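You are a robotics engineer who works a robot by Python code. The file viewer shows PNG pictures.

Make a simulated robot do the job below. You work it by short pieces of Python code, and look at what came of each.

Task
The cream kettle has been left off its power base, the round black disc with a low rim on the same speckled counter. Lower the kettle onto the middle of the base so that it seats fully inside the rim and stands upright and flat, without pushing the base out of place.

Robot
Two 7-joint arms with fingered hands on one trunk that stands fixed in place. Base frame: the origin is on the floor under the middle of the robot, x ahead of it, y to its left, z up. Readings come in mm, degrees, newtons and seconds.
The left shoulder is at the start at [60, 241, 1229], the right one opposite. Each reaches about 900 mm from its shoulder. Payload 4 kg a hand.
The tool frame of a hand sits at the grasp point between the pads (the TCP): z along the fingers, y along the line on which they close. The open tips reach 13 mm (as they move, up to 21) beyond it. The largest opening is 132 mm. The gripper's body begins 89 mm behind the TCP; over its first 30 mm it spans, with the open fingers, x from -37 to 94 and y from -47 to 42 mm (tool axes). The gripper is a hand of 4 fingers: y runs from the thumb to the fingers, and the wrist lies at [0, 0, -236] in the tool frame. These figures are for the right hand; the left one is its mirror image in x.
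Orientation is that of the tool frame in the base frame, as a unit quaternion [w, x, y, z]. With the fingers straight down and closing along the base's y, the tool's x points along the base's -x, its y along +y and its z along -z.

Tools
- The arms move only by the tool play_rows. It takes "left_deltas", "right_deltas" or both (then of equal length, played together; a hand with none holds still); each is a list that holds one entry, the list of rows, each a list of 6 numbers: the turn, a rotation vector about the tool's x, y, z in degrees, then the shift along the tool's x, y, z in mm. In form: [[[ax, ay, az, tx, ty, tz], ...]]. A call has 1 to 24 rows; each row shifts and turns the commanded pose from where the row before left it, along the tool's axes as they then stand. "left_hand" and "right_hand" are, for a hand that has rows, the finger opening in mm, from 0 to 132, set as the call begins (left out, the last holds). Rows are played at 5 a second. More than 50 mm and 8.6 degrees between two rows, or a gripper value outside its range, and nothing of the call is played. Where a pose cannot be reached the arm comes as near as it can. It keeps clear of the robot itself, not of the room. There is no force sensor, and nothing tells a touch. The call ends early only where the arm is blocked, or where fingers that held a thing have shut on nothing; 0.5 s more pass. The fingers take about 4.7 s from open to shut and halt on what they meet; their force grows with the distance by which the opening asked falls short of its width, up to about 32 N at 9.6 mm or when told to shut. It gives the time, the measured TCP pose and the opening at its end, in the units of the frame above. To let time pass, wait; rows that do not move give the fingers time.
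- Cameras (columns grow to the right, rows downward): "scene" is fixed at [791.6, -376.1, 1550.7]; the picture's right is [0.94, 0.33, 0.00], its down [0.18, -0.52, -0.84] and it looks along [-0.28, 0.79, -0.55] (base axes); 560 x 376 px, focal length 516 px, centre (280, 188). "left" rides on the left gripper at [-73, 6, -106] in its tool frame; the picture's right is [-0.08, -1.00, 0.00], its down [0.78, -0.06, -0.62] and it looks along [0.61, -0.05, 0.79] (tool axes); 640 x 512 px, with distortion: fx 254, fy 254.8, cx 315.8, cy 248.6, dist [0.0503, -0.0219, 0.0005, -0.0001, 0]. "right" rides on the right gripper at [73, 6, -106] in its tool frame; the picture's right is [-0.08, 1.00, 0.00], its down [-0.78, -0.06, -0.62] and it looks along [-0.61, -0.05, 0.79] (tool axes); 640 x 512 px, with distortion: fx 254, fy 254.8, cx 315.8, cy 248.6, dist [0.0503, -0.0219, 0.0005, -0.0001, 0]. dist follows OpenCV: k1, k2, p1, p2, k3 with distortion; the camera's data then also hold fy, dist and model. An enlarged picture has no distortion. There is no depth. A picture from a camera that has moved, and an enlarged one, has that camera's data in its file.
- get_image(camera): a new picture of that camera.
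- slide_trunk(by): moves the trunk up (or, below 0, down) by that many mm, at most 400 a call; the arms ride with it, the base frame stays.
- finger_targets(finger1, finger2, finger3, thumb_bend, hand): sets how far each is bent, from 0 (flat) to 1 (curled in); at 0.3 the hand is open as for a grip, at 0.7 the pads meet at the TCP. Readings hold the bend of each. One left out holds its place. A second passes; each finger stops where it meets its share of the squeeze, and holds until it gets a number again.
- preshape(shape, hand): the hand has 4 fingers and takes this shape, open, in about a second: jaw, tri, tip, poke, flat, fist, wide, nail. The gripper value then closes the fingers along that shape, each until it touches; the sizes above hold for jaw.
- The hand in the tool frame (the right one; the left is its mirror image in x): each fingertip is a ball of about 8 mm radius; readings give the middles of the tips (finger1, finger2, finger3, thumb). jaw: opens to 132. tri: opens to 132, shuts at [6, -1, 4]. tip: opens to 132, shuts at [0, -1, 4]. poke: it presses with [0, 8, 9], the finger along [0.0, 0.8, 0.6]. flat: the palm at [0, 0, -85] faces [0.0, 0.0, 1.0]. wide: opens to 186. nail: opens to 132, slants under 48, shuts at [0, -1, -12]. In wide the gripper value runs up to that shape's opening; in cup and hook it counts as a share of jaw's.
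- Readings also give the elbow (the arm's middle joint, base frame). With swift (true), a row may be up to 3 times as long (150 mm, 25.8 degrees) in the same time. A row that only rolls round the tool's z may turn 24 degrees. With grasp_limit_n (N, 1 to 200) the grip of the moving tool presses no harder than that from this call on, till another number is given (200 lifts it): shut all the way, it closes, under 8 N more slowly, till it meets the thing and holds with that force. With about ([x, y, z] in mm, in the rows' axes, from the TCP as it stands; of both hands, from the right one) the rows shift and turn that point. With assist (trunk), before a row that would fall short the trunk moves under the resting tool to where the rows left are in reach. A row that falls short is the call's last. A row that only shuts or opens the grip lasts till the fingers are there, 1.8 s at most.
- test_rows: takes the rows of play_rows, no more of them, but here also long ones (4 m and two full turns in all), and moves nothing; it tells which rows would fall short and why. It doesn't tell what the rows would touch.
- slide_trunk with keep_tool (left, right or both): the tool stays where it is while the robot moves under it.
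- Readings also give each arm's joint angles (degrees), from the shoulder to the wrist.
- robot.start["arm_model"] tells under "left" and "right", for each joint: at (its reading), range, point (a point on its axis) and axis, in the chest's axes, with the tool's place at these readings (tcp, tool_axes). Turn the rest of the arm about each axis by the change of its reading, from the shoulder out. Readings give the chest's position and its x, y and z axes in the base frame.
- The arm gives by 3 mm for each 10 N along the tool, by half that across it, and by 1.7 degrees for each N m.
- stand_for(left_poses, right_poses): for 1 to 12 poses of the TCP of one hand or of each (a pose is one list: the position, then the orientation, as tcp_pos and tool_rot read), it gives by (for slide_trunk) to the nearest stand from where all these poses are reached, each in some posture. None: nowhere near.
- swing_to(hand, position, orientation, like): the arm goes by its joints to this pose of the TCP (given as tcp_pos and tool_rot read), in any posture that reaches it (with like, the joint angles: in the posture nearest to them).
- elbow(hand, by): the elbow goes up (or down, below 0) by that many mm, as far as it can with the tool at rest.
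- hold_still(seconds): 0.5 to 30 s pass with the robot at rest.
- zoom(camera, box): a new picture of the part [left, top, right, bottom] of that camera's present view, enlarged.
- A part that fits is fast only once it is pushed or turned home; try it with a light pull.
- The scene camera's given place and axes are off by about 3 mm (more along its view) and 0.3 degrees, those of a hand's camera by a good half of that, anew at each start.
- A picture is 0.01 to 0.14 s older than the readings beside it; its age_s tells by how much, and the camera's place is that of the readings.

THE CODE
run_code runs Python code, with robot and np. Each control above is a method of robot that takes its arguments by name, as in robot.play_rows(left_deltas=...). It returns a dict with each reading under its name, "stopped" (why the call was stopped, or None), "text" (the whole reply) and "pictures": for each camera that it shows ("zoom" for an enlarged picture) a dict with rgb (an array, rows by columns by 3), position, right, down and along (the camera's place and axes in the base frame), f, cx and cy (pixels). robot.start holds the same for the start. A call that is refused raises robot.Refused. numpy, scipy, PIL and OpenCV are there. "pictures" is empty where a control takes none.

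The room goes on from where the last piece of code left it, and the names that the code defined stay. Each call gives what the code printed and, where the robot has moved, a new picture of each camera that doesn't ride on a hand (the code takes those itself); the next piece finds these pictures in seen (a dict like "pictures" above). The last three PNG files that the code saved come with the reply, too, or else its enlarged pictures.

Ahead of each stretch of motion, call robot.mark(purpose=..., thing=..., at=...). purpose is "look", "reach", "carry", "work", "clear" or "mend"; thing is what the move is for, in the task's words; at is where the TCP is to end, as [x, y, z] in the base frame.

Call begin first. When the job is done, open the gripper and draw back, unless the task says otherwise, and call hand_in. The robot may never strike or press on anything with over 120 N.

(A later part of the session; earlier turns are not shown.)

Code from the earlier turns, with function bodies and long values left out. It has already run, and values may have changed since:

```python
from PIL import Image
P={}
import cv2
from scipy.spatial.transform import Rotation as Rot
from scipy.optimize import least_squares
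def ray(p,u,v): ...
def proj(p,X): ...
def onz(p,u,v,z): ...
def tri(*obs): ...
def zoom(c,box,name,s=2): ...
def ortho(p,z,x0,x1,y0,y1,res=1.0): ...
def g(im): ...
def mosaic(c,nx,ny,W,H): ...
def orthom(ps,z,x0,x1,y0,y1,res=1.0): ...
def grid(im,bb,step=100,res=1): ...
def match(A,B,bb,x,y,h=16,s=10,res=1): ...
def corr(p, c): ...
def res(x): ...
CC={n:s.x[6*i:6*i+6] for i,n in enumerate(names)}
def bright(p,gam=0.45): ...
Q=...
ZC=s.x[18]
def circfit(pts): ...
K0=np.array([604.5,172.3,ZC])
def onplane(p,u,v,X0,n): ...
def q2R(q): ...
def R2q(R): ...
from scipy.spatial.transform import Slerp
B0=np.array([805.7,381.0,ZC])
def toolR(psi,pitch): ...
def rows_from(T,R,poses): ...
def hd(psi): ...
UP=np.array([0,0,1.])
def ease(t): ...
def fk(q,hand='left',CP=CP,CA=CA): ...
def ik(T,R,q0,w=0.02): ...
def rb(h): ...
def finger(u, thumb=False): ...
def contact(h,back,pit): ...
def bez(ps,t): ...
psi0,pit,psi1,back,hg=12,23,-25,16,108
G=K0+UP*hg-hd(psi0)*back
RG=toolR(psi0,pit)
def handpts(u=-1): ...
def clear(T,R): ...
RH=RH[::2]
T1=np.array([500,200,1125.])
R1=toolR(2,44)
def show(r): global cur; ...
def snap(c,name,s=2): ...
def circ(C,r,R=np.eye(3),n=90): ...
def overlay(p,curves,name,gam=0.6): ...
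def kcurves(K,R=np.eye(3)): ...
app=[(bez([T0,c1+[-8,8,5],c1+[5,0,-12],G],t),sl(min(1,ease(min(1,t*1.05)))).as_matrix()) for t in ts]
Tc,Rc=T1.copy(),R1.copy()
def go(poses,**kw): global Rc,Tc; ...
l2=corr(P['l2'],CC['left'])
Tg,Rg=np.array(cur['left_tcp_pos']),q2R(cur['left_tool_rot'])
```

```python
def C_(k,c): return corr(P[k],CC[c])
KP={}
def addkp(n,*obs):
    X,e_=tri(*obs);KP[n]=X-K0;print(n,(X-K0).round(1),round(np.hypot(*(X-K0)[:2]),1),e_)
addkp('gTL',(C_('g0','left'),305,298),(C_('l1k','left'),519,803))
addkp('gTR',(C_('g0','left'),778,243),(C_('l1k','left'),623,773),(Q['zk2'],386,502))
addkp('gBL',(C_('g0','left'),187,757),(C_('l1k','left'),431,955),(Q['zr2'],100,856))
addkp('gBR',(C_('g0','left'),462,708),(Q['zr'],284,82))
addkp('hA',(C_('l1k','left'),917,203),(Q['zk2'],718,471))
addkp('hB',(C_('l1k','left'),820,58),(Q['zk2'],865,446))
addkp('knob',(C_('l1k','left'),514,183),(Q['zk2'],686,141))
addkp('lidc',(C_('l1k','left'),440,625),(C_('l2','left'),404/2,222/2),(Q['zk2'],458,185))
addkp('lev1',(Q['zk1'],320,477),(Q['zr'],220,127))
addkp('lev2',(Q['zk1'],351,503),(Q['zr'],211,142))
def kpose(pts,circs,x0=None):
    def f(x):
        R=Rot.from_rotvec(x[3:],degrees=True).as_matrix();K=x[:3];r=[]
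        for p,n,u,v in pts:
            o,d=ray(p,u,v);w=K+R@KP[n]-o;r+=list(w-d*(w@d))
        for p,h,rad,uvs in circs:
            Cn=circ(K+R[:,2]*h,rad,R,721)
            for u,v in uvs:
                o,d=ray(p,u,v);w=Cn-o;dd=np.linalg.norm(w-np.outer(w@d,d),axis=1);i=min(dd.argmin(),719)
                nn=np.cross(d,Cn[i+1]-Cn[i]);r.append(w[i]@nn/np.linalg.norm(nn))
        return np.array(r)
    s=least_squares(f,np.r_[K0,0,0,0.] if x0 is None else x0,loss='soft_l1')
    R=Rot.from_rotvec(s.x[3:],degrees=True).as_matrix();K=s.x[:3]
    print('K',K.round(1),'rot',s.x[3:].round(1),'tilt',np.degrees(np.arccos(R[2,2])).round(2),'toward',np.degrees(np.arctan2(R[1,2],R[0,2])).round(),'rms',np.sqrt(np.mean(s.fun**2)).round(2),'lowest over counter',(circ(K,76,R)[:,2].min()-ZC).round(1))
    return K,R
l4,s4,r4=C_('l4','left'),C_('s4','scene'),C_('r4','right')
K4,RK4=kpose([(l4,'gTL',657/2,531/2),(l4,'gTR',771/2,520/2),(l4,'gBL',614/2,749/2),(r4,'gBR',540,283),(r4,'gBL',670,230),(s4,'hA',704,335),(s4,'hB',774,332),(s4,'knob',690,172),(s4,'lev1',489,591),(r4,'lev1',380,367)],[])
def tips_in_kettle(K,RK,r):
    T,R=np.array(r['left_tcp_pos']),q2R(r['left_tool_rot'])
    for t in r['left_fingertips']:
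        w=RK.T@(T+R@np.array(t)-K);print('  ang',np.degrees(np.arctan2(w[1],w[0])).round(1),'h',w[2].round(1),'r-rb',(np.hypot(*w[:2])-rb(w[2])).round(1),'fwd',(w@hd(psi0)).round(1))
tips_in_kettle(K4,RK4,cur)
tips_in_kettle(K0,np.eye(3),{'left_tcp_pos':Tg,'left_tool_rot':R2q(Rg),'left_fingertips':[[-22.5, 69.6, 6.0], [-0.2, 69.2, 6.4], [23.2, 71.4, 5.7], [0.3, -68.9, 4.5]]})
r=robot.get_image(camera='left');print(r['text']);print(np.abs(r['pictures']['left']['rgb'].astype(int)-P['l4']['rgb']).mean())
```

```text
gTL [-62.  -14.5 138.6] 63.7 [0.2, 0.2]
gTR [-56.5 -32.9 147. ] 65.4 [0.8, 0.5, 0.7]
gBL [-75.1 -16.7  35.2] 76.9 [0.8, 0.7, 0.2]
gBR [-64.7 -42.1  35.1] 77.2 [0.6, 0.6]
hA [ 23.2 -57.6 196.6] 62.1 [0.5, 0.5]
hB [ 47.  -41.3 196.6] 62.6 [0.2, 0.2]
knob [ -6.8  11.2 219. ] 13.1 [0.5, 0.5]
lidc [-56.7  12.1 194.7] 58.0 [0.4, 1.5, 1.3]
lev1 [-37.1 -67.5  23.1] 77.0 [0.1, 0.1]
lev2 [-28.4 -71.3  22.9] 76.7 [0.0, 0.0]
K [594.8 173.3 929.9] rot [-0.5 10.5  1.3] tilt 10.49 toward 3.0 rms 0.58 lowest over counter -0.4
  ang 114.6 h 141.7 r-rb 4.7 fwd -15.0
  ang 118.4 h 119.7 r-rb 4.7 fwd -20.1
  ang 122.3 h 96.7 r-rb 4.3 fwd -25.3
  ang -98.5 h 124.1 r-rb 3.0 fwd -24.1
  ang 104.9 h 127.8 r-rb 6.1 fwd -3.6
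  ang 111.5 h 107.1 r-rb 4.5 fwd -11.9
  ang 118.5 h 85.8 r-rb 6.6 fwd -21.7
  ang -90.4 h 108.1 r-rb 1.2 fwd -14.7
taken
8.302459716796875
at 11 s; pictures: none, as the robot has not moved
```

```python
zoom("right",[400,205,475,265],"r5");zoom("scene",[215,250,305,310],"s5");zoom("left",[60,130,280,306],"l5")
for h in (15,25,35,45): print(h,[np.hypot(*(onz(C_('l1k','left'),u,v,ZC+h)-K0)[:2]).round(1) for u,v in[(218,546),(260,507),(300,489),(345,480)]],round(rb(h),1))
print(cur['text'])
```

```text
15 [np.float64(85.8), np.float64(89.7), np.float64(90.8), np.float64(90.9)] 76.9
25 [np.float64(81.1), np.float64(84.2), np.float64(84.7), np.float64(84.3)] 75.9
35 [np.float64(76.6), np.float64(78.7), np.float64(78.6), np.float64(77.8)] 74.9
45 [np.float64(72.4), np.float64(73.4), np.float64(72.7), np.float64(71.4)] 73.8
time_s: 10.7
left_tcp_pos: [589.8, 168.5, 1055.8]
left_tool_rot: [0.547, -0.087, 0.83, 0.058]
left_grip_width: 124.0
left_shape: wide
left_bend: [0.35, 0.34, 0.33, 0.33]
left_fingertips: [[-22.8, 66.4, 6.9], [-0.2, 67.9, 6.8], [23.4, 68.6, 6.8], [-1.0, -64.8, 5.9]]
left_joint angles: [129.2, 12.6, 32.2, 127.6, 32.5, 76.9, 56.8]
left_elbow: [347.5, 300.7, 1411.4]
right_tcp_pos: [460.2, -23.1, 1213.5]
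right_tool_rot: [0.0, -0.001, 1.0, 0.001]
right_grip_width: 132.0
right_shape: jaw
right_bend: [0.3, 0.3, 0.3, 0.3]
right_fingertips: [[22.4, 73.9, 4.7], [-0.5, 73.7, 5.3], [-23.3, 73.2, 5.1], [0.5, -74.6, 3.7]]
right_joint angles: [155.7, 2.5, 42.2, 91.2, -20.4, -71.1, -44.7]
right_elbow: [234.8, -236.6, 1524.1]
left joints allow a turn about the tool's z of: [80.0, -220.0]
trunk travel left (down, up): [-241.0, 110.0]
chest position: [40.6, -0.2, 1228.3]
chest axes: [[0.9992, 0.0, -0.0411], [0.0, 1.0, -0.0002], [0.0411, 0.0002, 0.9992]]
at 11 s; pictures: r5.png, s5.png, l5.png
```

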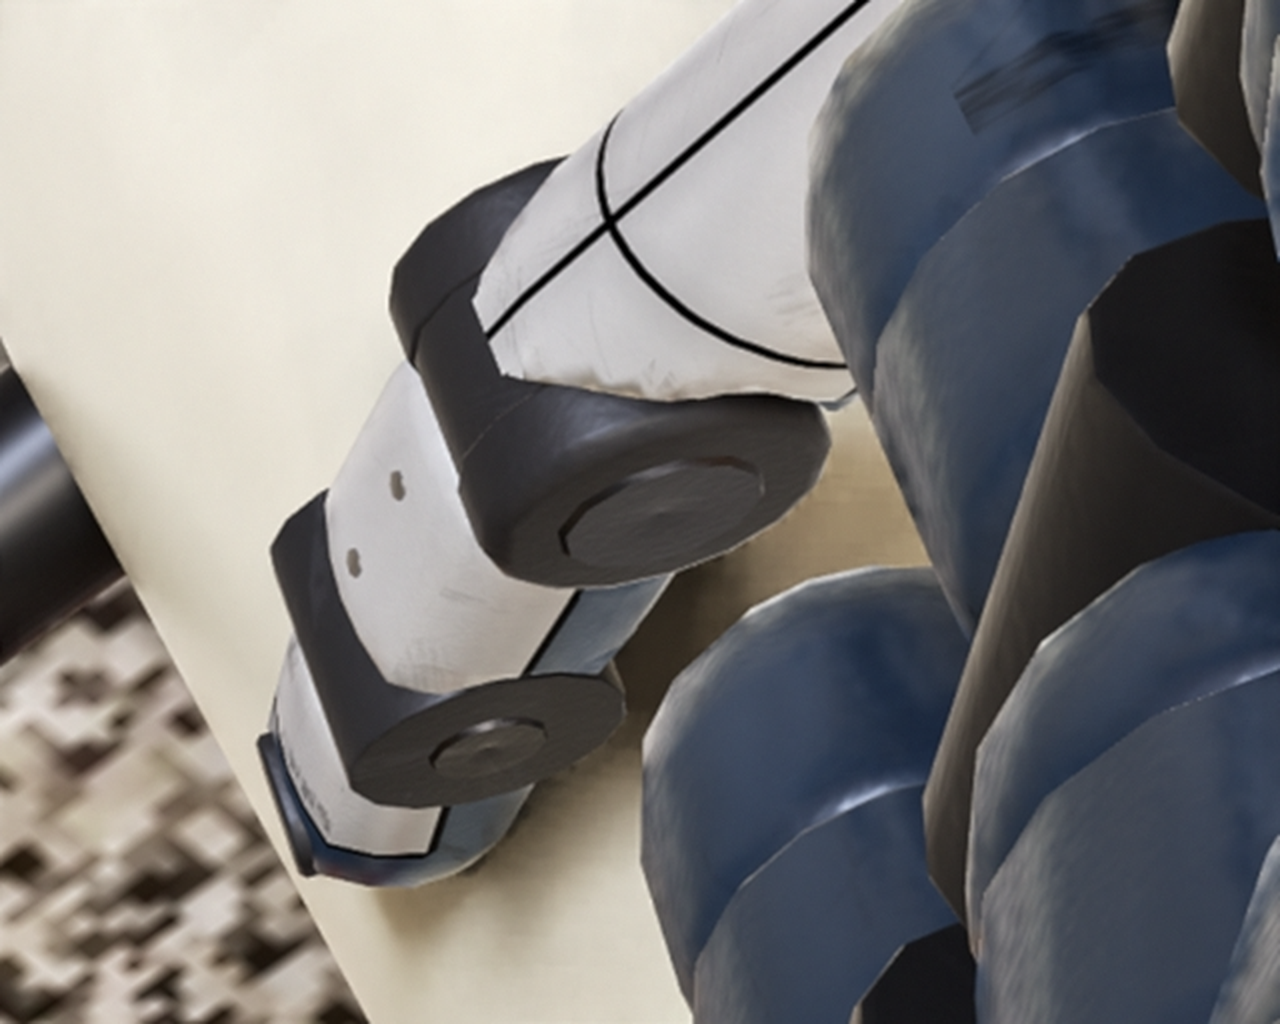

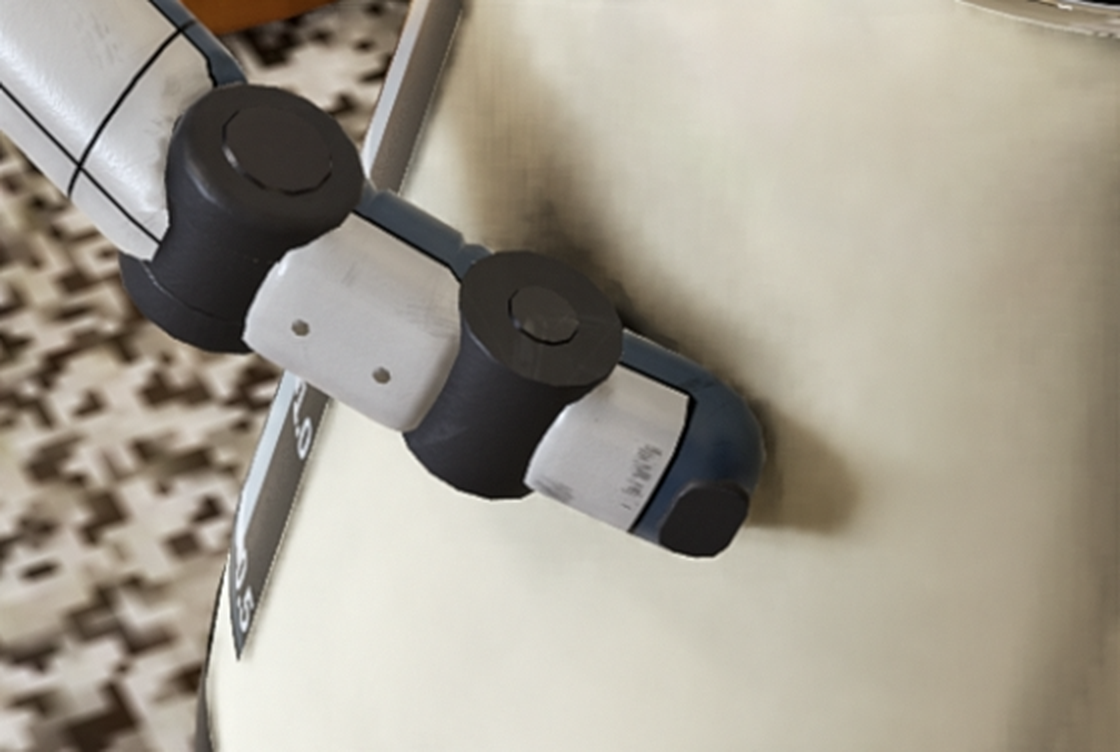

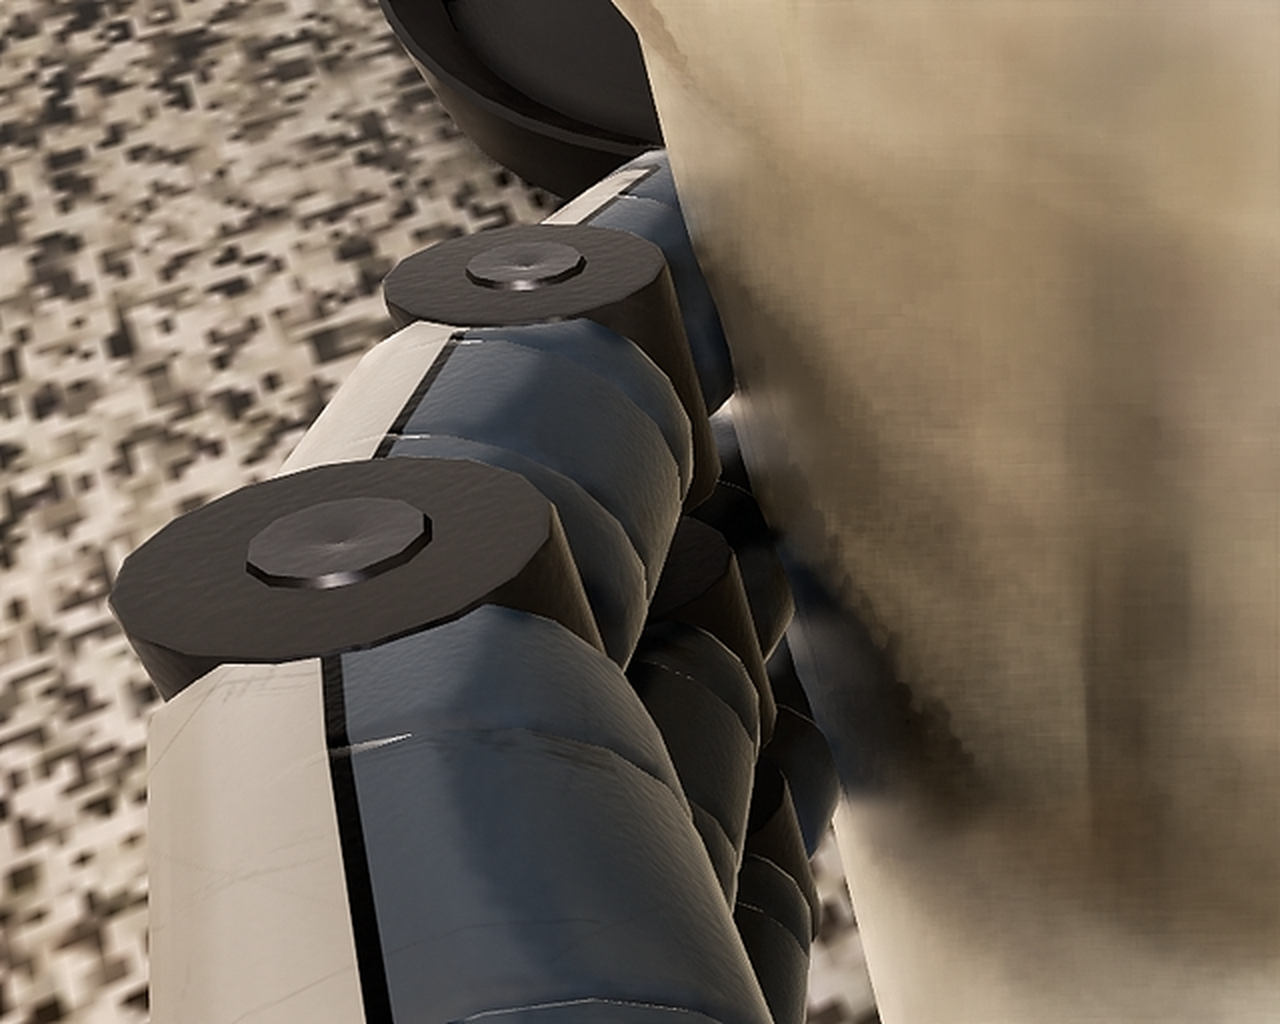

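```python
Tn,Rn=np.array(cur['left_tcp_pos']),q2R(cur['left_tool_rot'])
r5,s5,l5=C_('r5','right'),C_('s5','scene'),C_('l5','left')
for nm,obs in {'pip':[(r5,662,511),(s5,277,150),(l4,983/2,592/2)],'dip':[(r5,489,749),(s5,545,315),(l4,930/2,486/2)],'tip':[(r5,405,785),(s5,690,465)]}.items():
    X,e_=tri(*obs);w=RK4.T@(X-K4);print(nm,(Rn.T@(X-Tn)).round(1),e_,'r-rb',(np.hypot(*w[:2])-rb(w[2])).round(1))
def tl(p,T,R,u,v,x): return (R.T@(onplane(p,u,v,T+R[:,0]*x,R[:,0])-T))[1:].round(1)
for nm,pp,dp in[('f 0.3',(230,451),(272,351)),('f wide',(100,482),(100,376)),('f grasp',(232,446),(285,351)),('f now',(237,446),(302,349))]:
    a=tl(l4,Tn,Rn,pp[0]/2,pp[1]/2,-33);b=tl(l4,Tn,Rn,dp[0]/2,dp[1]/2,-32);print(nm,a,b,np.degrees(np.arctan2(*(b-a))).round(1))
for nm,pp,dp in[('t 0.3',(975,598),(962,493)),('t wide',(1088,647),(1133,560)),('t grasp',(988,592),(945,488)),('t now',(983,592),(930,486))]:
    a=tl(l4,Tn,Rn,pp[0]/2,pp[1]/2,-12);b=tl(l4,Tn,Rn,dp[0]/2,dp[1]/2,-11);print(nm,a,b,np.degrees(np.arctan2(*(b-a))).round(1))
p=snap("left","l6")
a=cv2.cvtColor(P['l4']['rgb'],cv2.COLOR_RGB2GRAY).astype(np.float32)[250:385,295:395];b=cv2.cvtColor(p['rgb'],cv2.COLOR_RGB2GRAY).astype(np.float32)[250:385,295:395]
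print(cv2.phaseCorrelate(a,b))
crop=lambda k:cv2.resize(bright(P[k],0.7)[200:430,400:560],None,fx=3,fy=3,interpolation=cv2.INTER_CUBIC)
Image.fromarray(np.hstack([crop(k) for k in('left','l3','l6')])).save('th.png')
```

```text
pip [-11.7 -56.8 -50.3] [0.5, 0.4, 0.4] r-rb 30.4
dip [-10.4 -63.9 -17.5] [0.7, 0.2, 0.8] r-rb 12.7
tip [ -1.8 -66.1   4.3] [1.0, 1.0] r-rb 4.8
f 0.3 [ 53.4 -54.2] [ 65.3 -22.9] 20.8
f wide [ 62.6 -61.6] [ 82.8 -36. ] 38.3
f grasp [ 53.8 -53.1] [ 63.4 -22.5] 17.4
f now [ 53.2 -53. ] [ 61.3 -21.1] 14.2
t 0.3 [-53.9 -52.1] [-68.3 -21.5] -25.2
t wide [-66.4 -60.5] [-91.  -39.3] -49.2
t grasp [-56.9 -50.6] [-65.3 -20.1] -15.4
t now [-56.  -50.7] [-62.3 -19.7] -11.5
((0.010125057595104181, 0.5148380534284485), 1.0005687560681944)
at 11 s; pictures: l6.png, th.png
```

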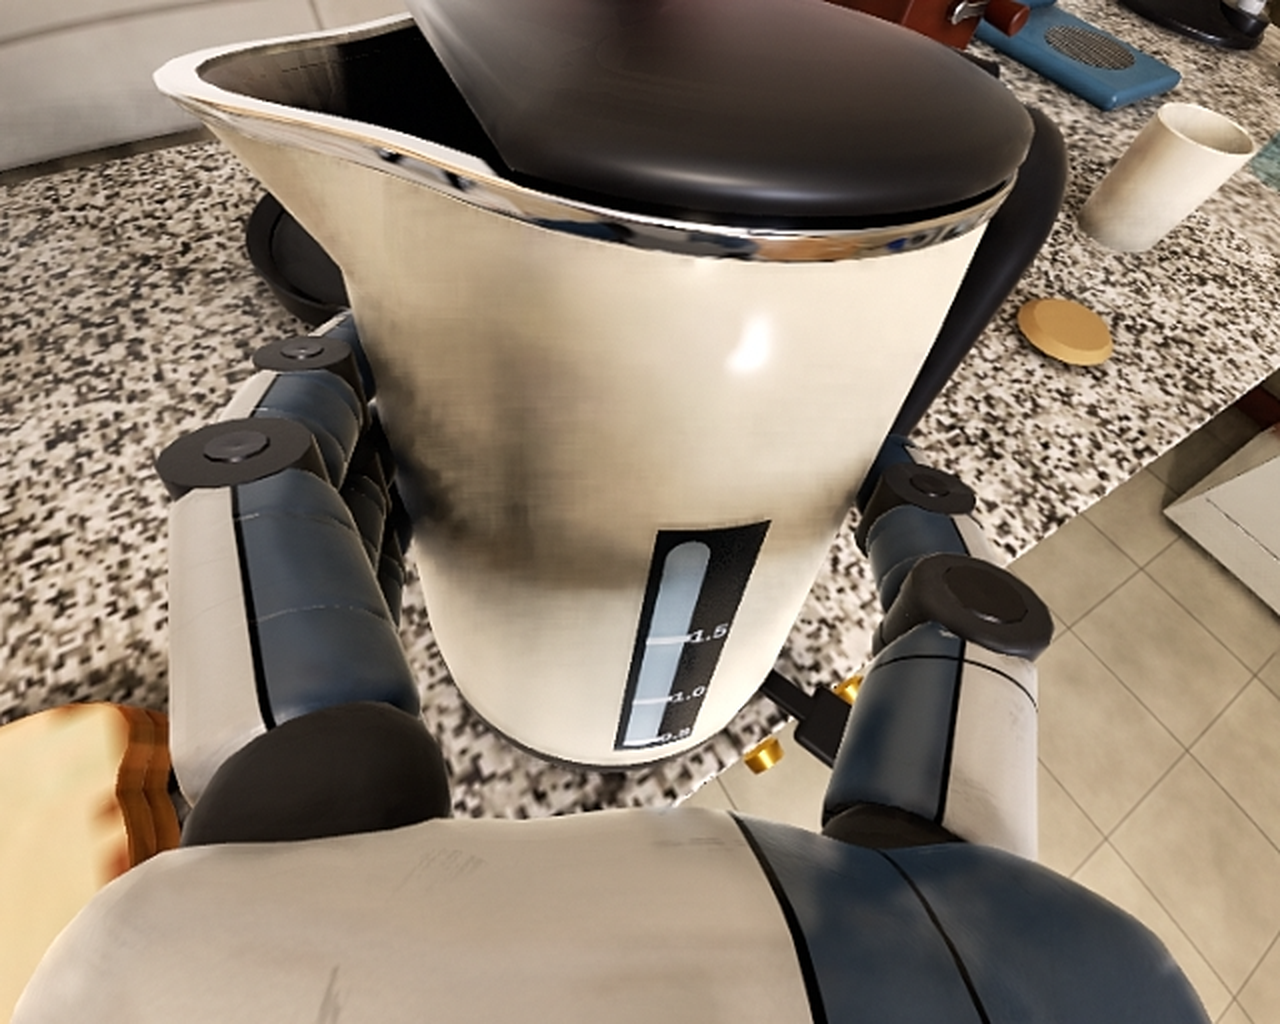

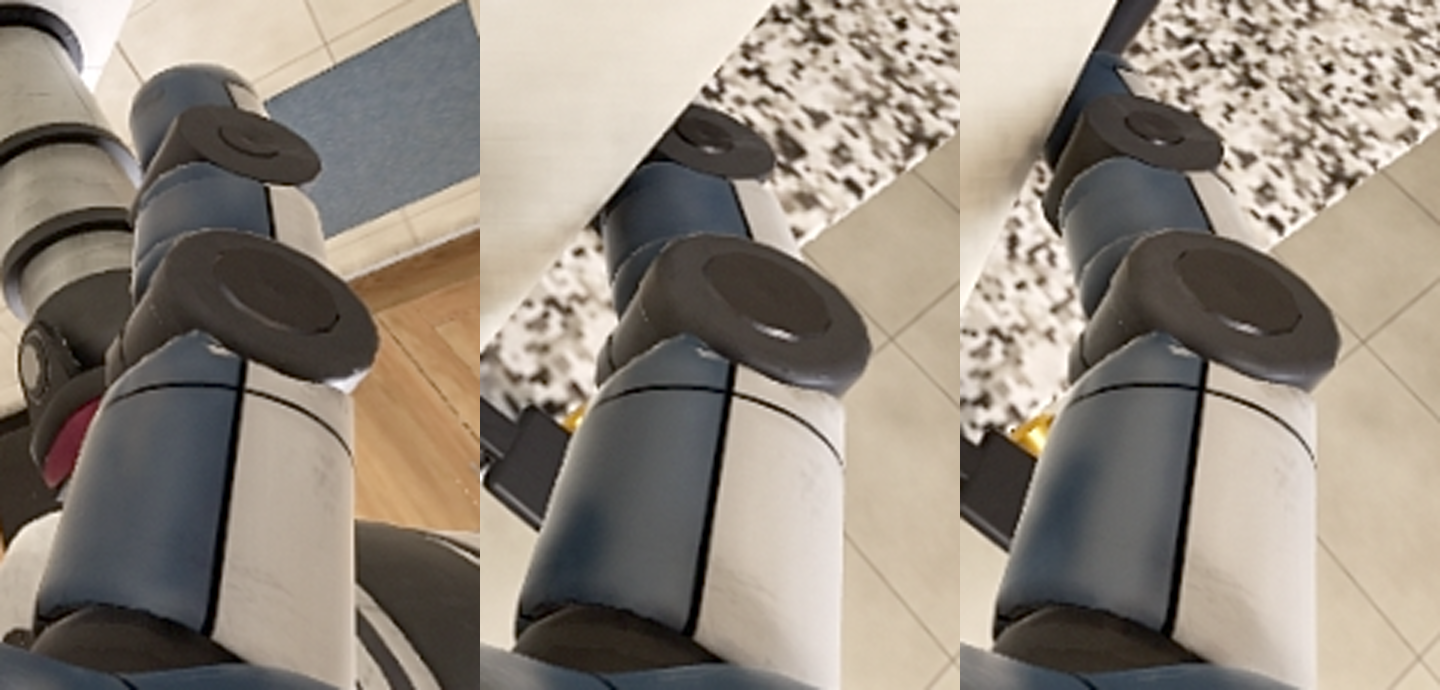

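```python
foot=circ(K4,76,RK4,721);E=foot[foot[:,2].argmin()]
ax=np.cross(RK4[:,2],UP);tilt=np.arcsin(np.linalg.norm(ax));ax/=np.linalg.norm(ax)
def about(Pt,rv,T,R):
    M_=Rot.from_rotvec(rv).as_matrix();return Pt+M_@(T-Pt),M_@R
setd=[about(E,ax*tilt*t,Tc,Rc) for t in(.15,.4,.65,.85,.96,1.0)]
K5,RK5=about(E,ax*tilt,K4,RK4);print(K5,setd[-1][0])
def lin(A,B,n,e=ease):
    sl=Slerp([0,1],Rot.from_matrix([A[1],B[1]]))
    return [(A[0]+(B[0]-A[0])*e(t),sl(e(t)).as_matrix()) for t in np.linspace(0,1,n+1)[1:]]
for ps,pt in[(35,5),(35,10),(35,0),(31,6)]:
    G2=K5+UP*151-hd(ps)*1;R2=toolR(ps,pt)
    poses=setd[1::2]+lin(setd[-1],(G2,R2),6)+[(G2+UP*40,R2)]
    for t in np.linspace(0,1,7)[1:]:
        poses.append((G2+(B0-K5)*t+UP*40,toolR(ps-42*t,pt)))
    poses.append((poses[-1][0]-UP*26,poses[-1][1]))
    print(ps,pt,robot.test_rows(left_deltas=[rows_from(Tc,Rc,poses)])['text'].split('\n')[0])
    q=np.array(cur['left_joint angles'])
    for i,(T,R) in enumerate(poses):
        q,e_=ik(T,R,q);pts=fk(q)[2];fa=np.linspace(pts[3],pts[5],30)
        if i in(2,8,9,10,11,16):print('  ',i+1,q.round(),round(e_,1),pts[3].round(),pts[5].round(),'forearm-RH',np.linalg.norm(fa[:,None]-RH[None],axis=2).min().round(),clear(T,R)[3])
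```

```text
[593.54809274 173.18278543 916.11475941] [ 565.04444299  167.54098256 1037.51215705]
35 5 every row is in reach
   3 [121.   8.  29. 130.  24.  95.  67.] 0.0 [ 373.  272. 1367.] [ 339.  122. 1089.] forearm-RH 151.0 118.0
   9 [116.   1.  38. 112.  46. 107.  62.] 0.0 [ 384.  228. 1342.] [ 400.   38. 1088.] forearm-RH 77.0 88.0
   10 [121.   3.  41. 114.  48. 106.  59.] 0.0 [ 372.  238. 1373.] [ 400.   38. 1128.] forearm-RH 61.0 60.0
   11 [124.   8.  33. 116.  37.  97.  58.] 0.0 [ 364.  276. 1385.] [ 420.   97. 1128.] forearm-RH 89.0 48.0
   12 [126.  14.  26. 115.  24.  86.  58.] 0.0 [ 355.  313. 1391.] [ 444.  157. 1128.] forearm-RH 135.0 84.0
   17 [116.  34.  17.  77. -40.  41.  87.] 0.0 [ 336.  428. 1315.] [ 571.  409. 1102.] forearm-RH 368.0 337.0
35 10 every row is in reach
   3 [121.   8.  29. 130.  24.  95.  67.] 0.0 [ 373.  272. 1367.] [ 339.  122. 1089.] forearm-RH 151.0 118.0
   9 [118.   3.  40. 113.  49. 103.  60.] 0.0 [ 380.  238. 1355.] [ 402.   39. 1108.] forearm-RH 70.0 78.0
   10 [123.   5.  42. 115.  51. 102.  57.] 0.0 [ 366.  249. 1385.] [ 402.   39. 1148.] forearm-RH 53.0 49.0
   11 [126.  11.  36. 117.  39.  92.  55.] 0.0 [ 358.  289. 1394.] [ 423.   98. 1148.] forearm-RH 79.0 32.0
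   12 [127.  17.  29. 116.  27.  81.  54.] 0.0 [ 346.  329. 1398.] [ 446.  158. 1148.] forearm-RH 126.0 77.0
   17 [114.  42.  30.  78. -39.  29.  74.] 0.0 [ 316.  459. 1302.] [ 574.  409. 1123.] forearm-RH 375.0 334.0
35 0 every row is in reach
   3 [121.   8.  29. 130.  24.  95.  67.] 0.0 [ 373.  272. 1367.] [ 339.  122. 1089.] forearm-RH 151.0 118.0
   9 [113.  -1.  36. 110.  44. 111.  63.] 0.0 [ 388.  218. 1329.] [ 399.   37. 1067.] forearm-RH 83.0 88.0
   10 [119.   1.  39. 113.  46. 111.  60.] 0.0 [ 377.  228. 1361.] [ 399.   37. 1107.] forearm-RH 68.0 70.0
   11 [122.   6.  31. 115.  34. 101.  61.] 0.0 [ 371.  262. 1374.] [ 419.   96. 1107.] forearm-RH 98.0 67.0
   12 [124.  11.  24. 114.  22.  91.  62.] 0.0 [ 363.  297. 1382.] [ 443.  157. 1107.] forearm-RH 143.0 95.0
   17 [114.  28.   9.  76. -38.  52.  94.] 0.0 [ 353.  400. 1314.] [ 570.  409. 1082.] forearm-RH 354.0 341.0
31 6 every row is in reach
   3 [121.   8.  29. 130.  24.  95.  67.] 0.0 [ 373.  272. 1367.] [ 339.  122. 1089.] forearm-RH 151.0 118.0
   9 [117.   2.  37. 115.  43. 105.  62.] 0.0 [ 381.  236. 1351.] [ 391.   52. 1092.] forearm-RH 86.0 90.0
   10 [123.   4.  39. 118.  45. 104.  59.] 0.0 [ 368.  247. 1382.] [ 391.   52. 1132.] forearm-RH 71.0 56.0
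   11 [125.  10.  32. 119.  33.  93.  58.] 0.0 [ 359.  286. 1393.] [ 413.  112. 1132.] forearm-RH 100.0 49.0
   12 [127.  16.  25. 117.  20.  82.  59.] 0.0 [ 348.  324. 1397.] [ 439.  173. 1132.] forearm-RH 146.0 95.0
   17 [115.  36.  17.  75. -50.  39.  94.] 0.0 [ 332.  434. 1313.] [ 574.  425. 1106.] forearm-RH 380.0 351.0
at 11 s; pictures: scene
```

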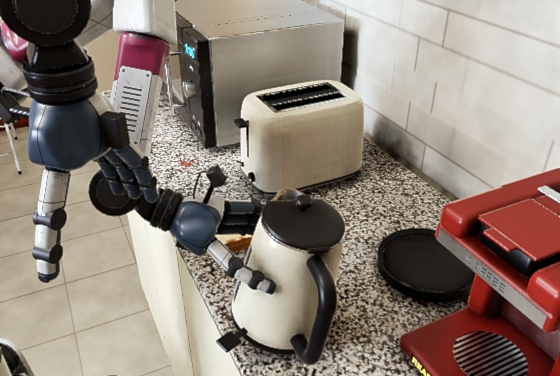

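```python
robot.mark(purpose="mend",thing="cream kettle",at=[float(v) for v in K5+UP*151])
go(setd)
snap("left","l7");zoom("scene",[130,150,400,376],"s7");zoom("right",[350,130,550,290],"r7");
```

```text
{'stopped': None, 'time_s': 12.5, 'left_tcp_pos': [564.1, 167.6, 1038.4], 'left_tool_rot': [0.622, -0.087, 0.776, 0.054], 'left_grip_width': 122.3, 'left_shape': 'wide', 'left_bend': [0.35, 0.34, 0.33, 0.34], 'left_fingertips': [[-23.2, 65.2, 7.3], [0.3, 66.7, 7.2], [22.9, 67.9, 7.3], [-1.0, -64.8, 5.9]], 'left_joint angles': [120.9, 7.6, 29.2, 130.3, 23.7, 95.2, 67.4], 'left_elbow': [375.7, 273.7, 1369.5], "left joints allow a turn about the tool's z of": [60.0, -210.0], 'chest position': [40.1, -0.3, 1228.4]}
cmd [ 565.   167.5 1037.5] err [-0.9  0.1  0.9] [ 0.13  0.12 -0.19]
at 12 s; pictures: scene, l7.png, s7.png, r7.png
```

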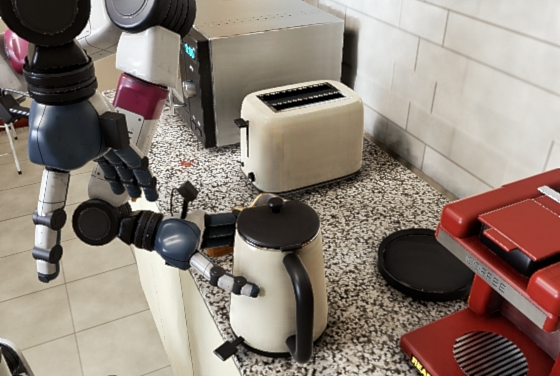

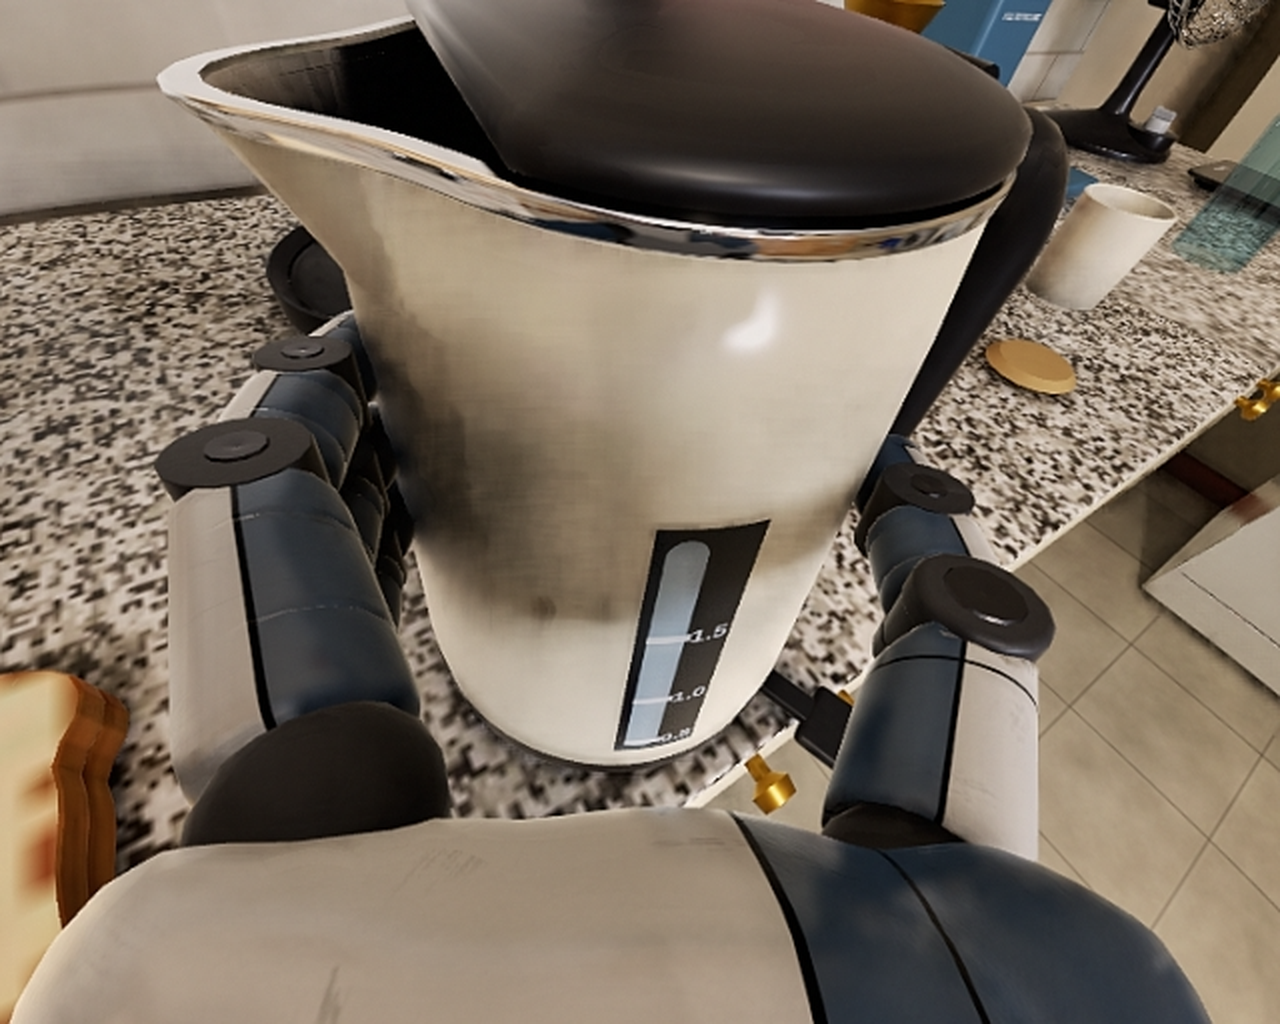

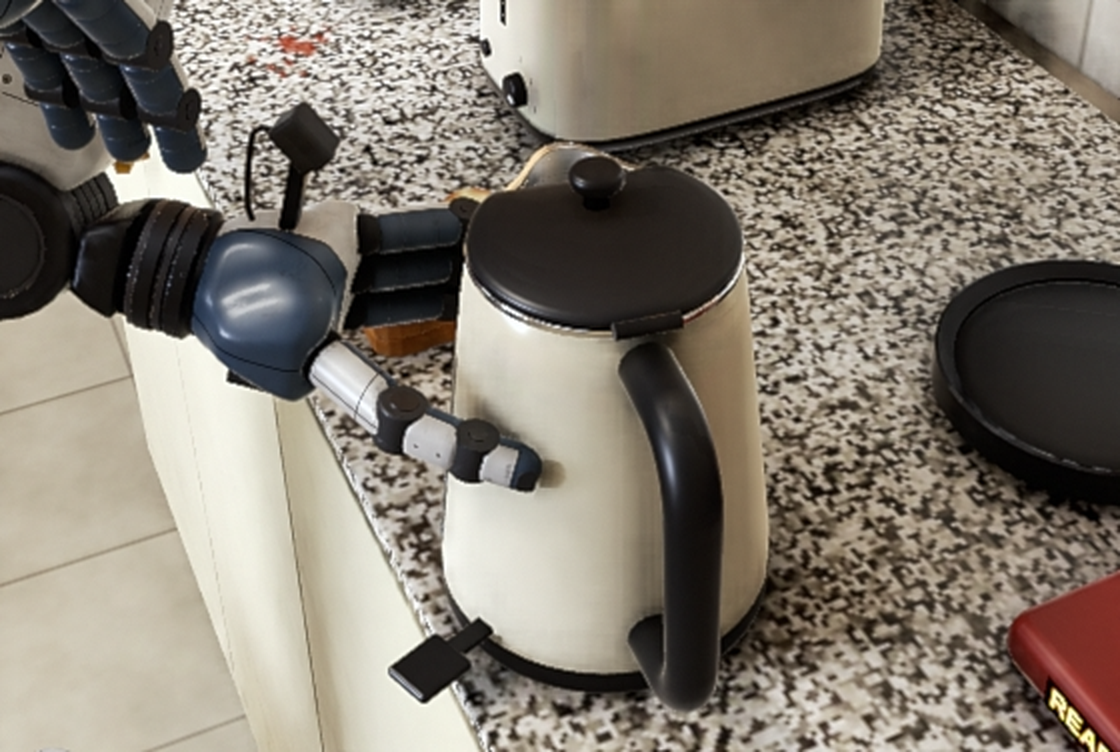

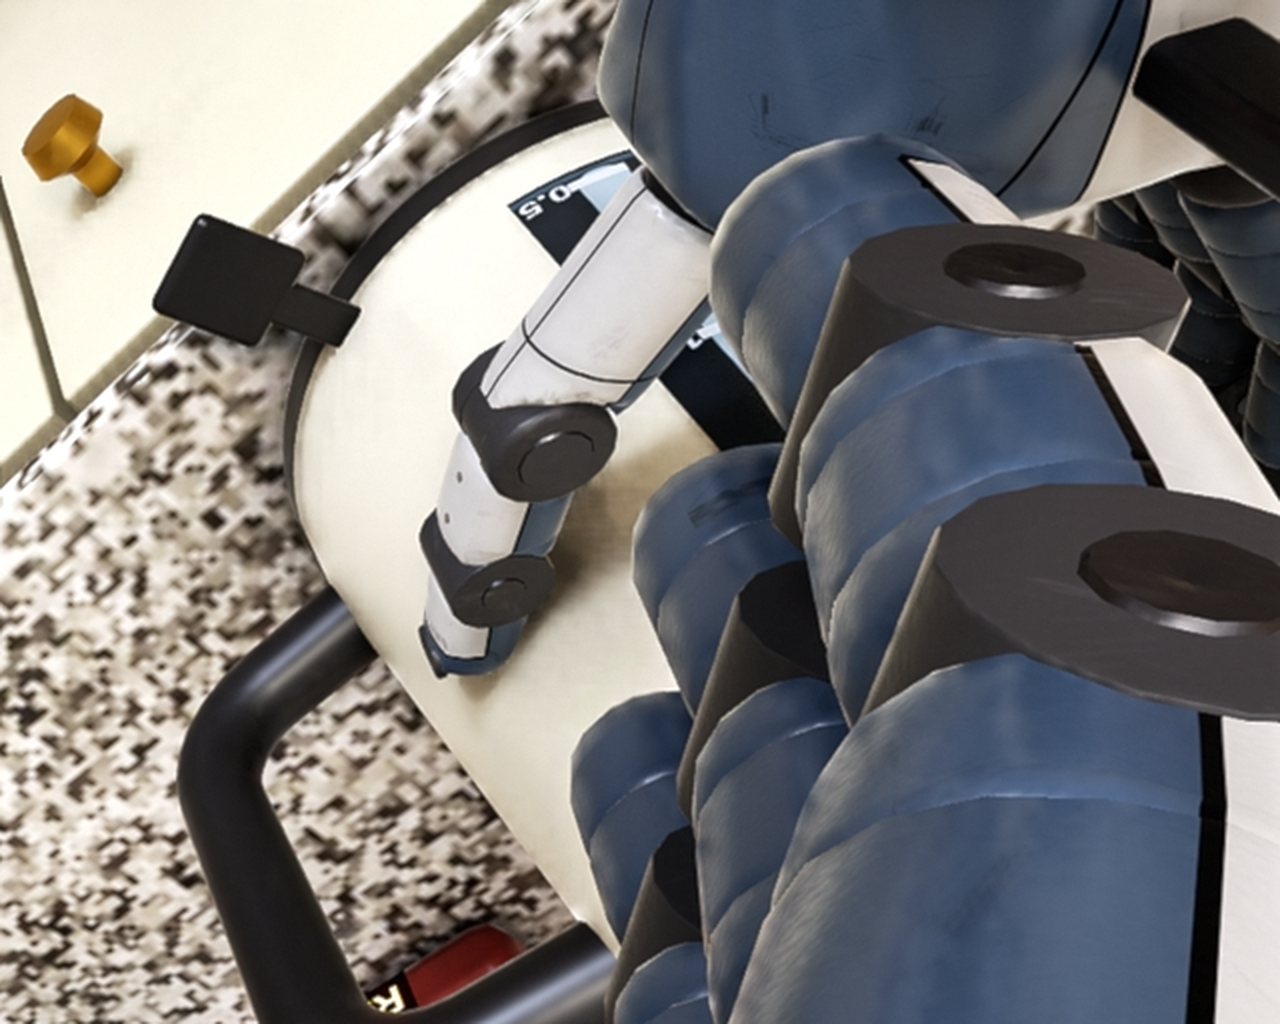

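```python
go([(Tc,Rc)],left_hand=164)
snap("left","l8");zoom("scene",[130,150,400,376],"s8");zoom("right",[350,130,550,290],"r8");
```

```text
{'stopped': None, 'time_s': 14.0, 'left_tcp_pos': [564.8, 167.1, 1037.9], 'left_tool_rot': [0.624, -0.09, 0.775, 0.053], 'left_grip_width': 161.7, 'left_shape': 'wide', 'left_bend': [0.15, 0.15, 0.16, 0.04], 'left_fingertips': [[-22.7, 90.4, -4.6], [0.5, 89.7, -4.9], [23.0, 88.8, -4.1], [-0.7, -92.0, -6.9]], 'left_joint angles': [120.5, 7.6, 29.1, 130.2, 23.3, 95.5, 67.8], 'left_elbow': [374.9, 271.3, 1366.0], "left joints allow a turn about the tool's z of": [60.0, -210.0], 'chest position': [40.2, -0.7, 1229.2]}
cmd [ 565.   167.5 1037.5] err [-0.2 -0.4  0.4] [-0.15 -0.16  0.01]
at 14 s; pictures: scene, l8.png, s8.png, r8.png
```

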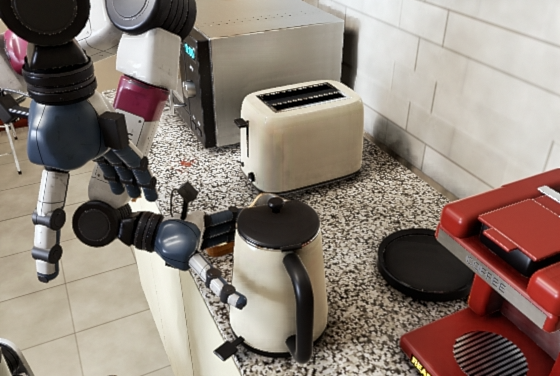

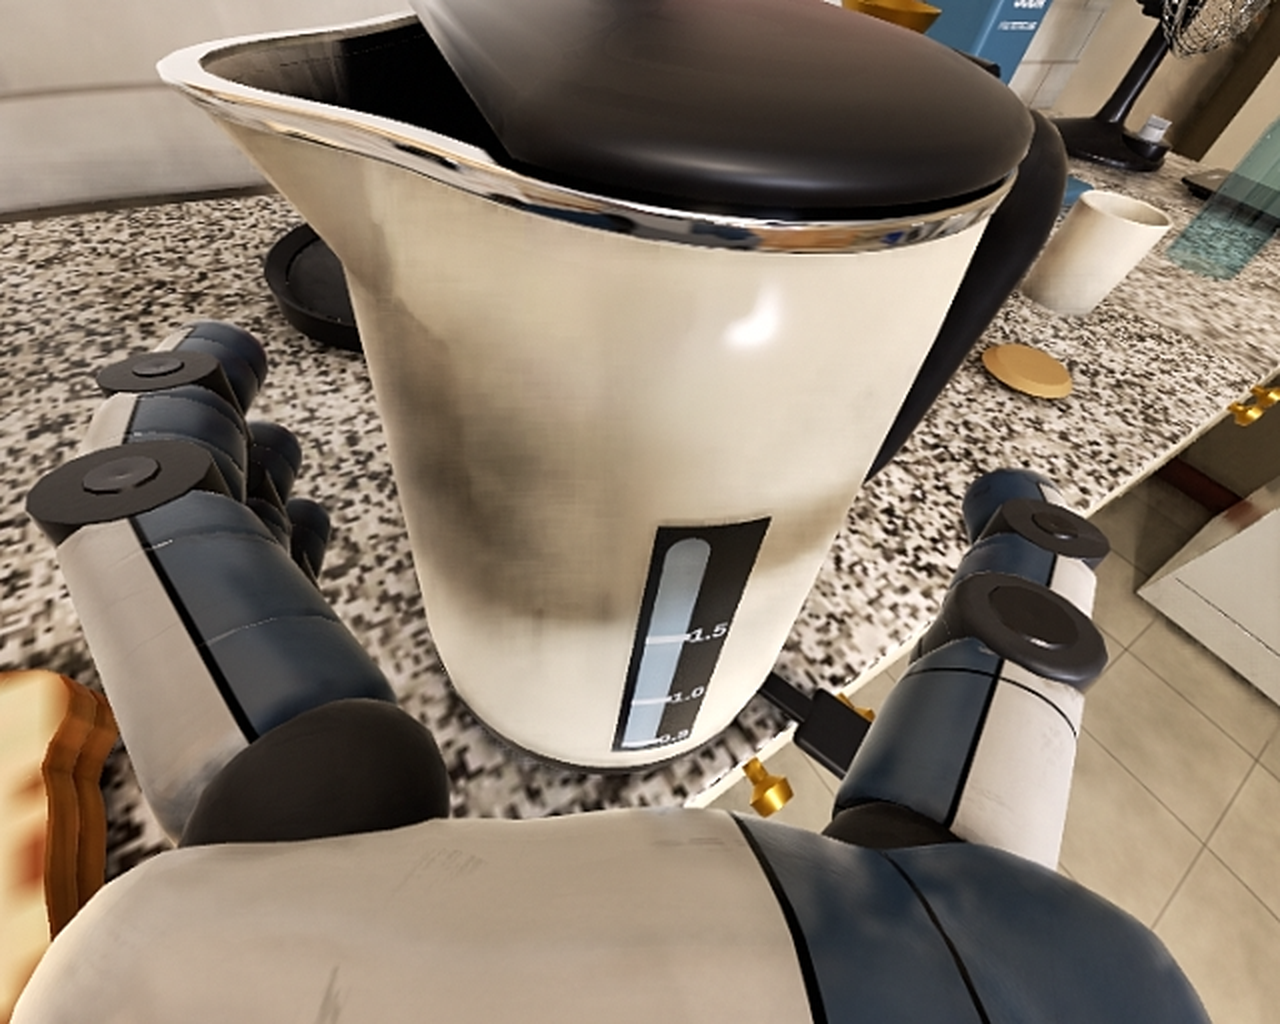

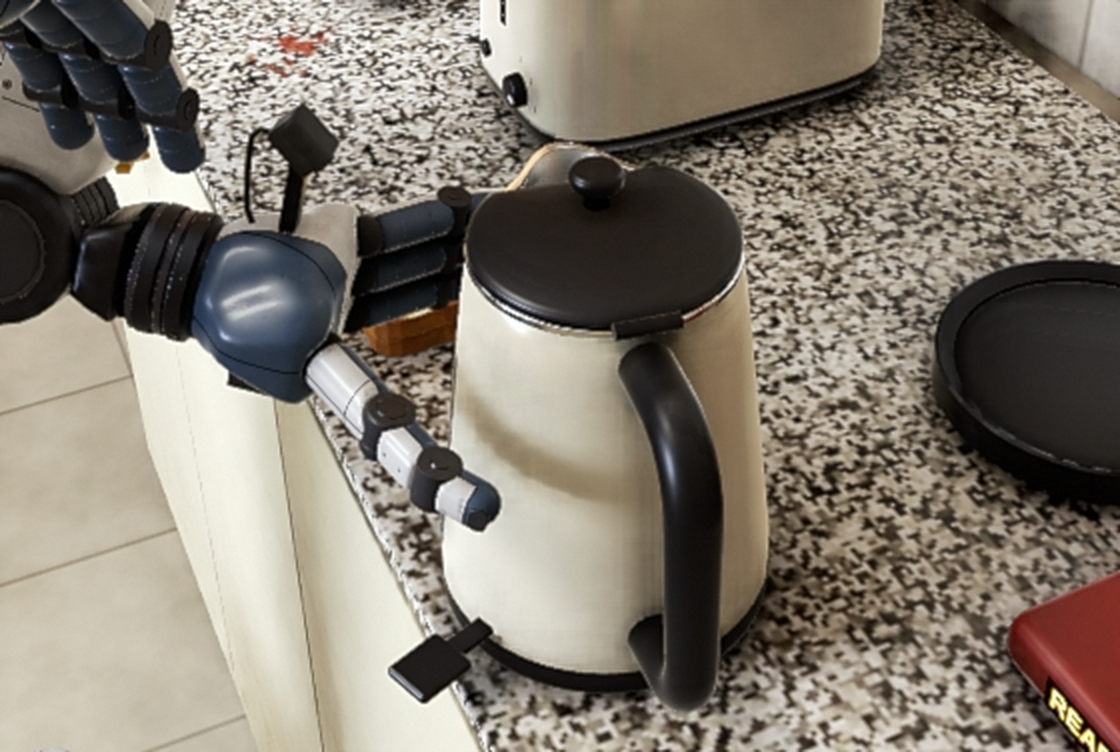

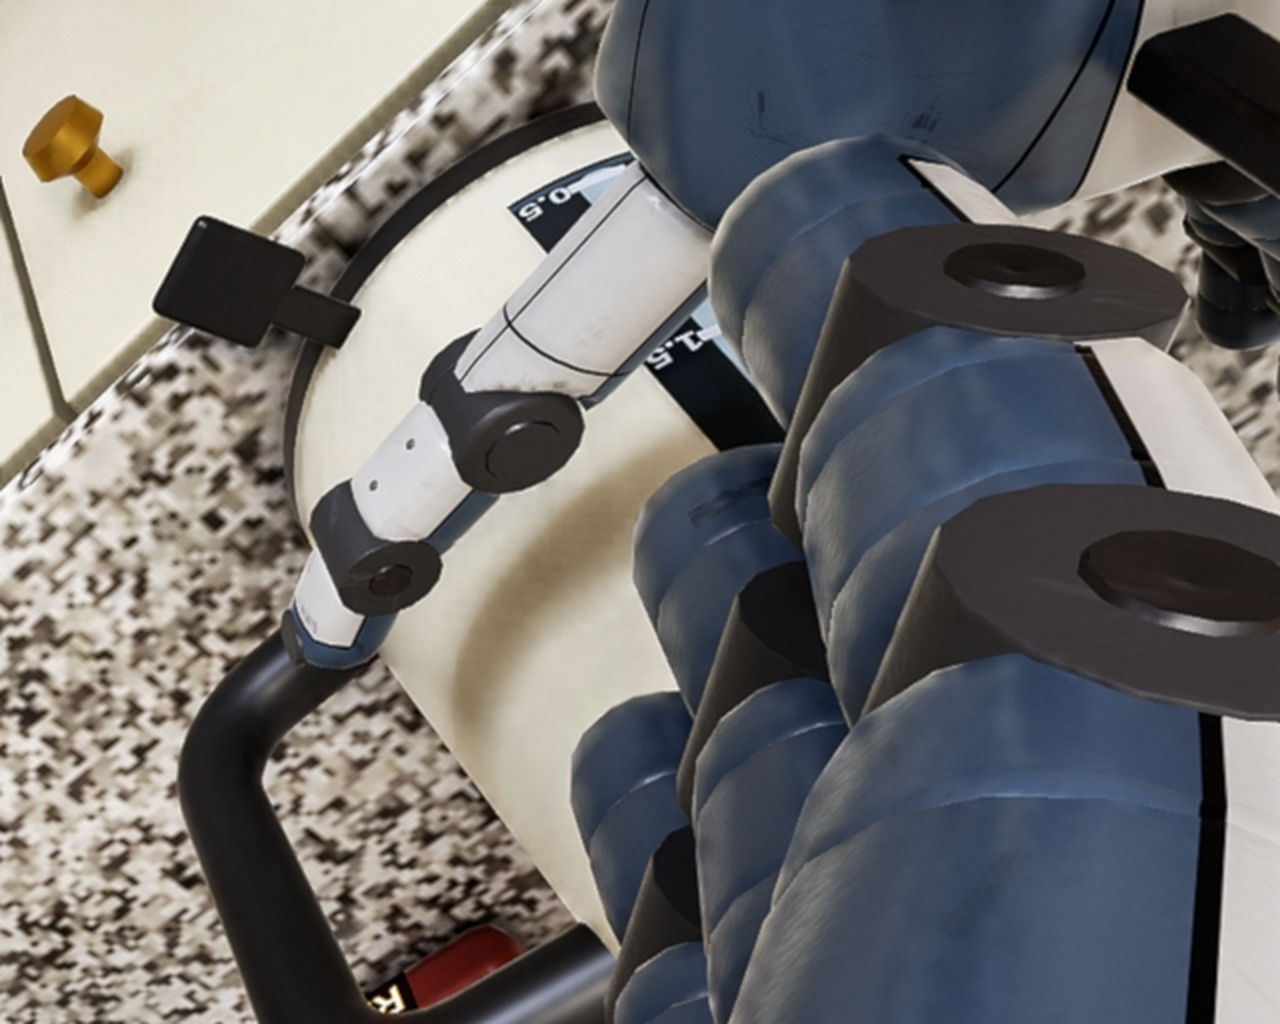

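```python
l8,s8,r8=C_('l8','left'),C_('s8','scene'),C_('r8','right')
K8,RK8=kpose([(l8,'gTL',658/2,526/2),(l8,'gTR',771/2,517/2),(l8,'gBL',612/2,750/2),(r8,'gBR',507,207),(s8,'hA',614,330),(s8,'hB',683,320),(s8,'knob',597,177),(s8,'lev1',480,618),(r8,'lev1',361,310),(r8,'lev2',342,348)],[])
K8[2]=ZC;yaw8=-55.2+Rot.from_matrix(RK8).as_rotvec(degrees=True)[2];print(yaw8)
HC=np.array([(77,37),(94,38),(110,42),(121,54),(125,71),(124,101),(122,131),(120,154),(113,168),(103,177),(87,179),(66,176),(58,175)],float)
HCd=np.vstack([np.linspace(HC[i],HC[i+1],8) for i in range(len(HC)-1)])
def gaps(T,R,K,yaw,u):
    out=[]
    Hh=K+np.outer(HCd[:,0],hd(yaw))+np.outer(HCd[:,1],UP)
    for x,th in ((-23,0),(0,0),(23,0),(0,1)):
        pts,rad=finger(u,th);W=T+np.c_[np.full(len(pts),x),pts]@R.T;w=W-K
        da=(np.degrees(np.arctan2(w[:,1],w[:,0]))-yaw)%360-180
        hh=w[:,2]+4
        sp=22*np.clip((hh-152)/39,0,1)**1.3*np.exp(-(da/20)**2)
        out.append((np.hypot(w[:,0],w[:,1])-rb(w[:,2])-sp-rad).min())
        if th: out.append((np.linalg.norm(W[:,None]-Hh[None],axis=2).min(1)-12-rad).min())
    return np.round(out,1)
print(finger(-.6)[0][-1],finger(-.6,1)[0][-1])
psi2=yaw8+90-1;pit2=3
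G2=K8+UP*151-hd(psi2)*1;R2=toolR(psi2,pit2)
reg=lin((Tc,Rc),(G2,R2),7)
for T,R in reg: print(T.round(),gaps(T,R,K8,yaw8,-.6))
for u in(-.3,-.1,0,.05,.1): print(u,gaps(G2,R2,K8,yaw8,u))
print(robot.test_rows(left_deltas=[rows_from(Tc,Rc,reg)])['text'])
```

```text
K [593.3 172.9 916.2] rot [-0.3  0.2  1.1] tilt 0.33 toward 52.0 rms 0.67 lowest over counter -0.8
-54.07303849163392
[91.44874698 -4.40926051] [-92.22635705  -4.27815037]
[ 567.  168. 1039.] [20.8 20.9 20.8 18.8 60.2]
[ 570.  168. 1043.] [19.1 20.1 19.8 16.  51. ]
[ 576.  169. 1049.] [16.3 18.3 17.8 12.8 38.8]
[ 582.  170. 1056.] [12.9 15.6 14.7 10.  26.1]
[ 587.  171. 1062.] [ 9.5 12.3 11.1  8.3 15.5]
[ 591.  172. 1066.] [7.1 9.4 8.1 7.1 8. ]
[ 592.  172. 1068.] [6.1 8.2 6.7 6.7 5.6]
-0.3 [-1.6  4.1  2.6  4.   5.9]
-0.1 [-7.1  0.5 -0.9  1.3  5. ]
0 [-9.9 -1.4 -2.8 -0.1  4.6]
0.05 [-12.9  -3.8  -5.1  -2.2   4.1]
0.1 [-15.8  -6.1  -7.5  -4.5   3.6]
every row is in reach
left fingertips at the last pose, as now bent (base frame): [[538.0, 244.0, 1091.0], [537.0, 243.0, 1068.0], [536.0, 242.0, 1045.0], [639.0, 93.0, 1068.0]]
at 14 s; pictures: scene
```

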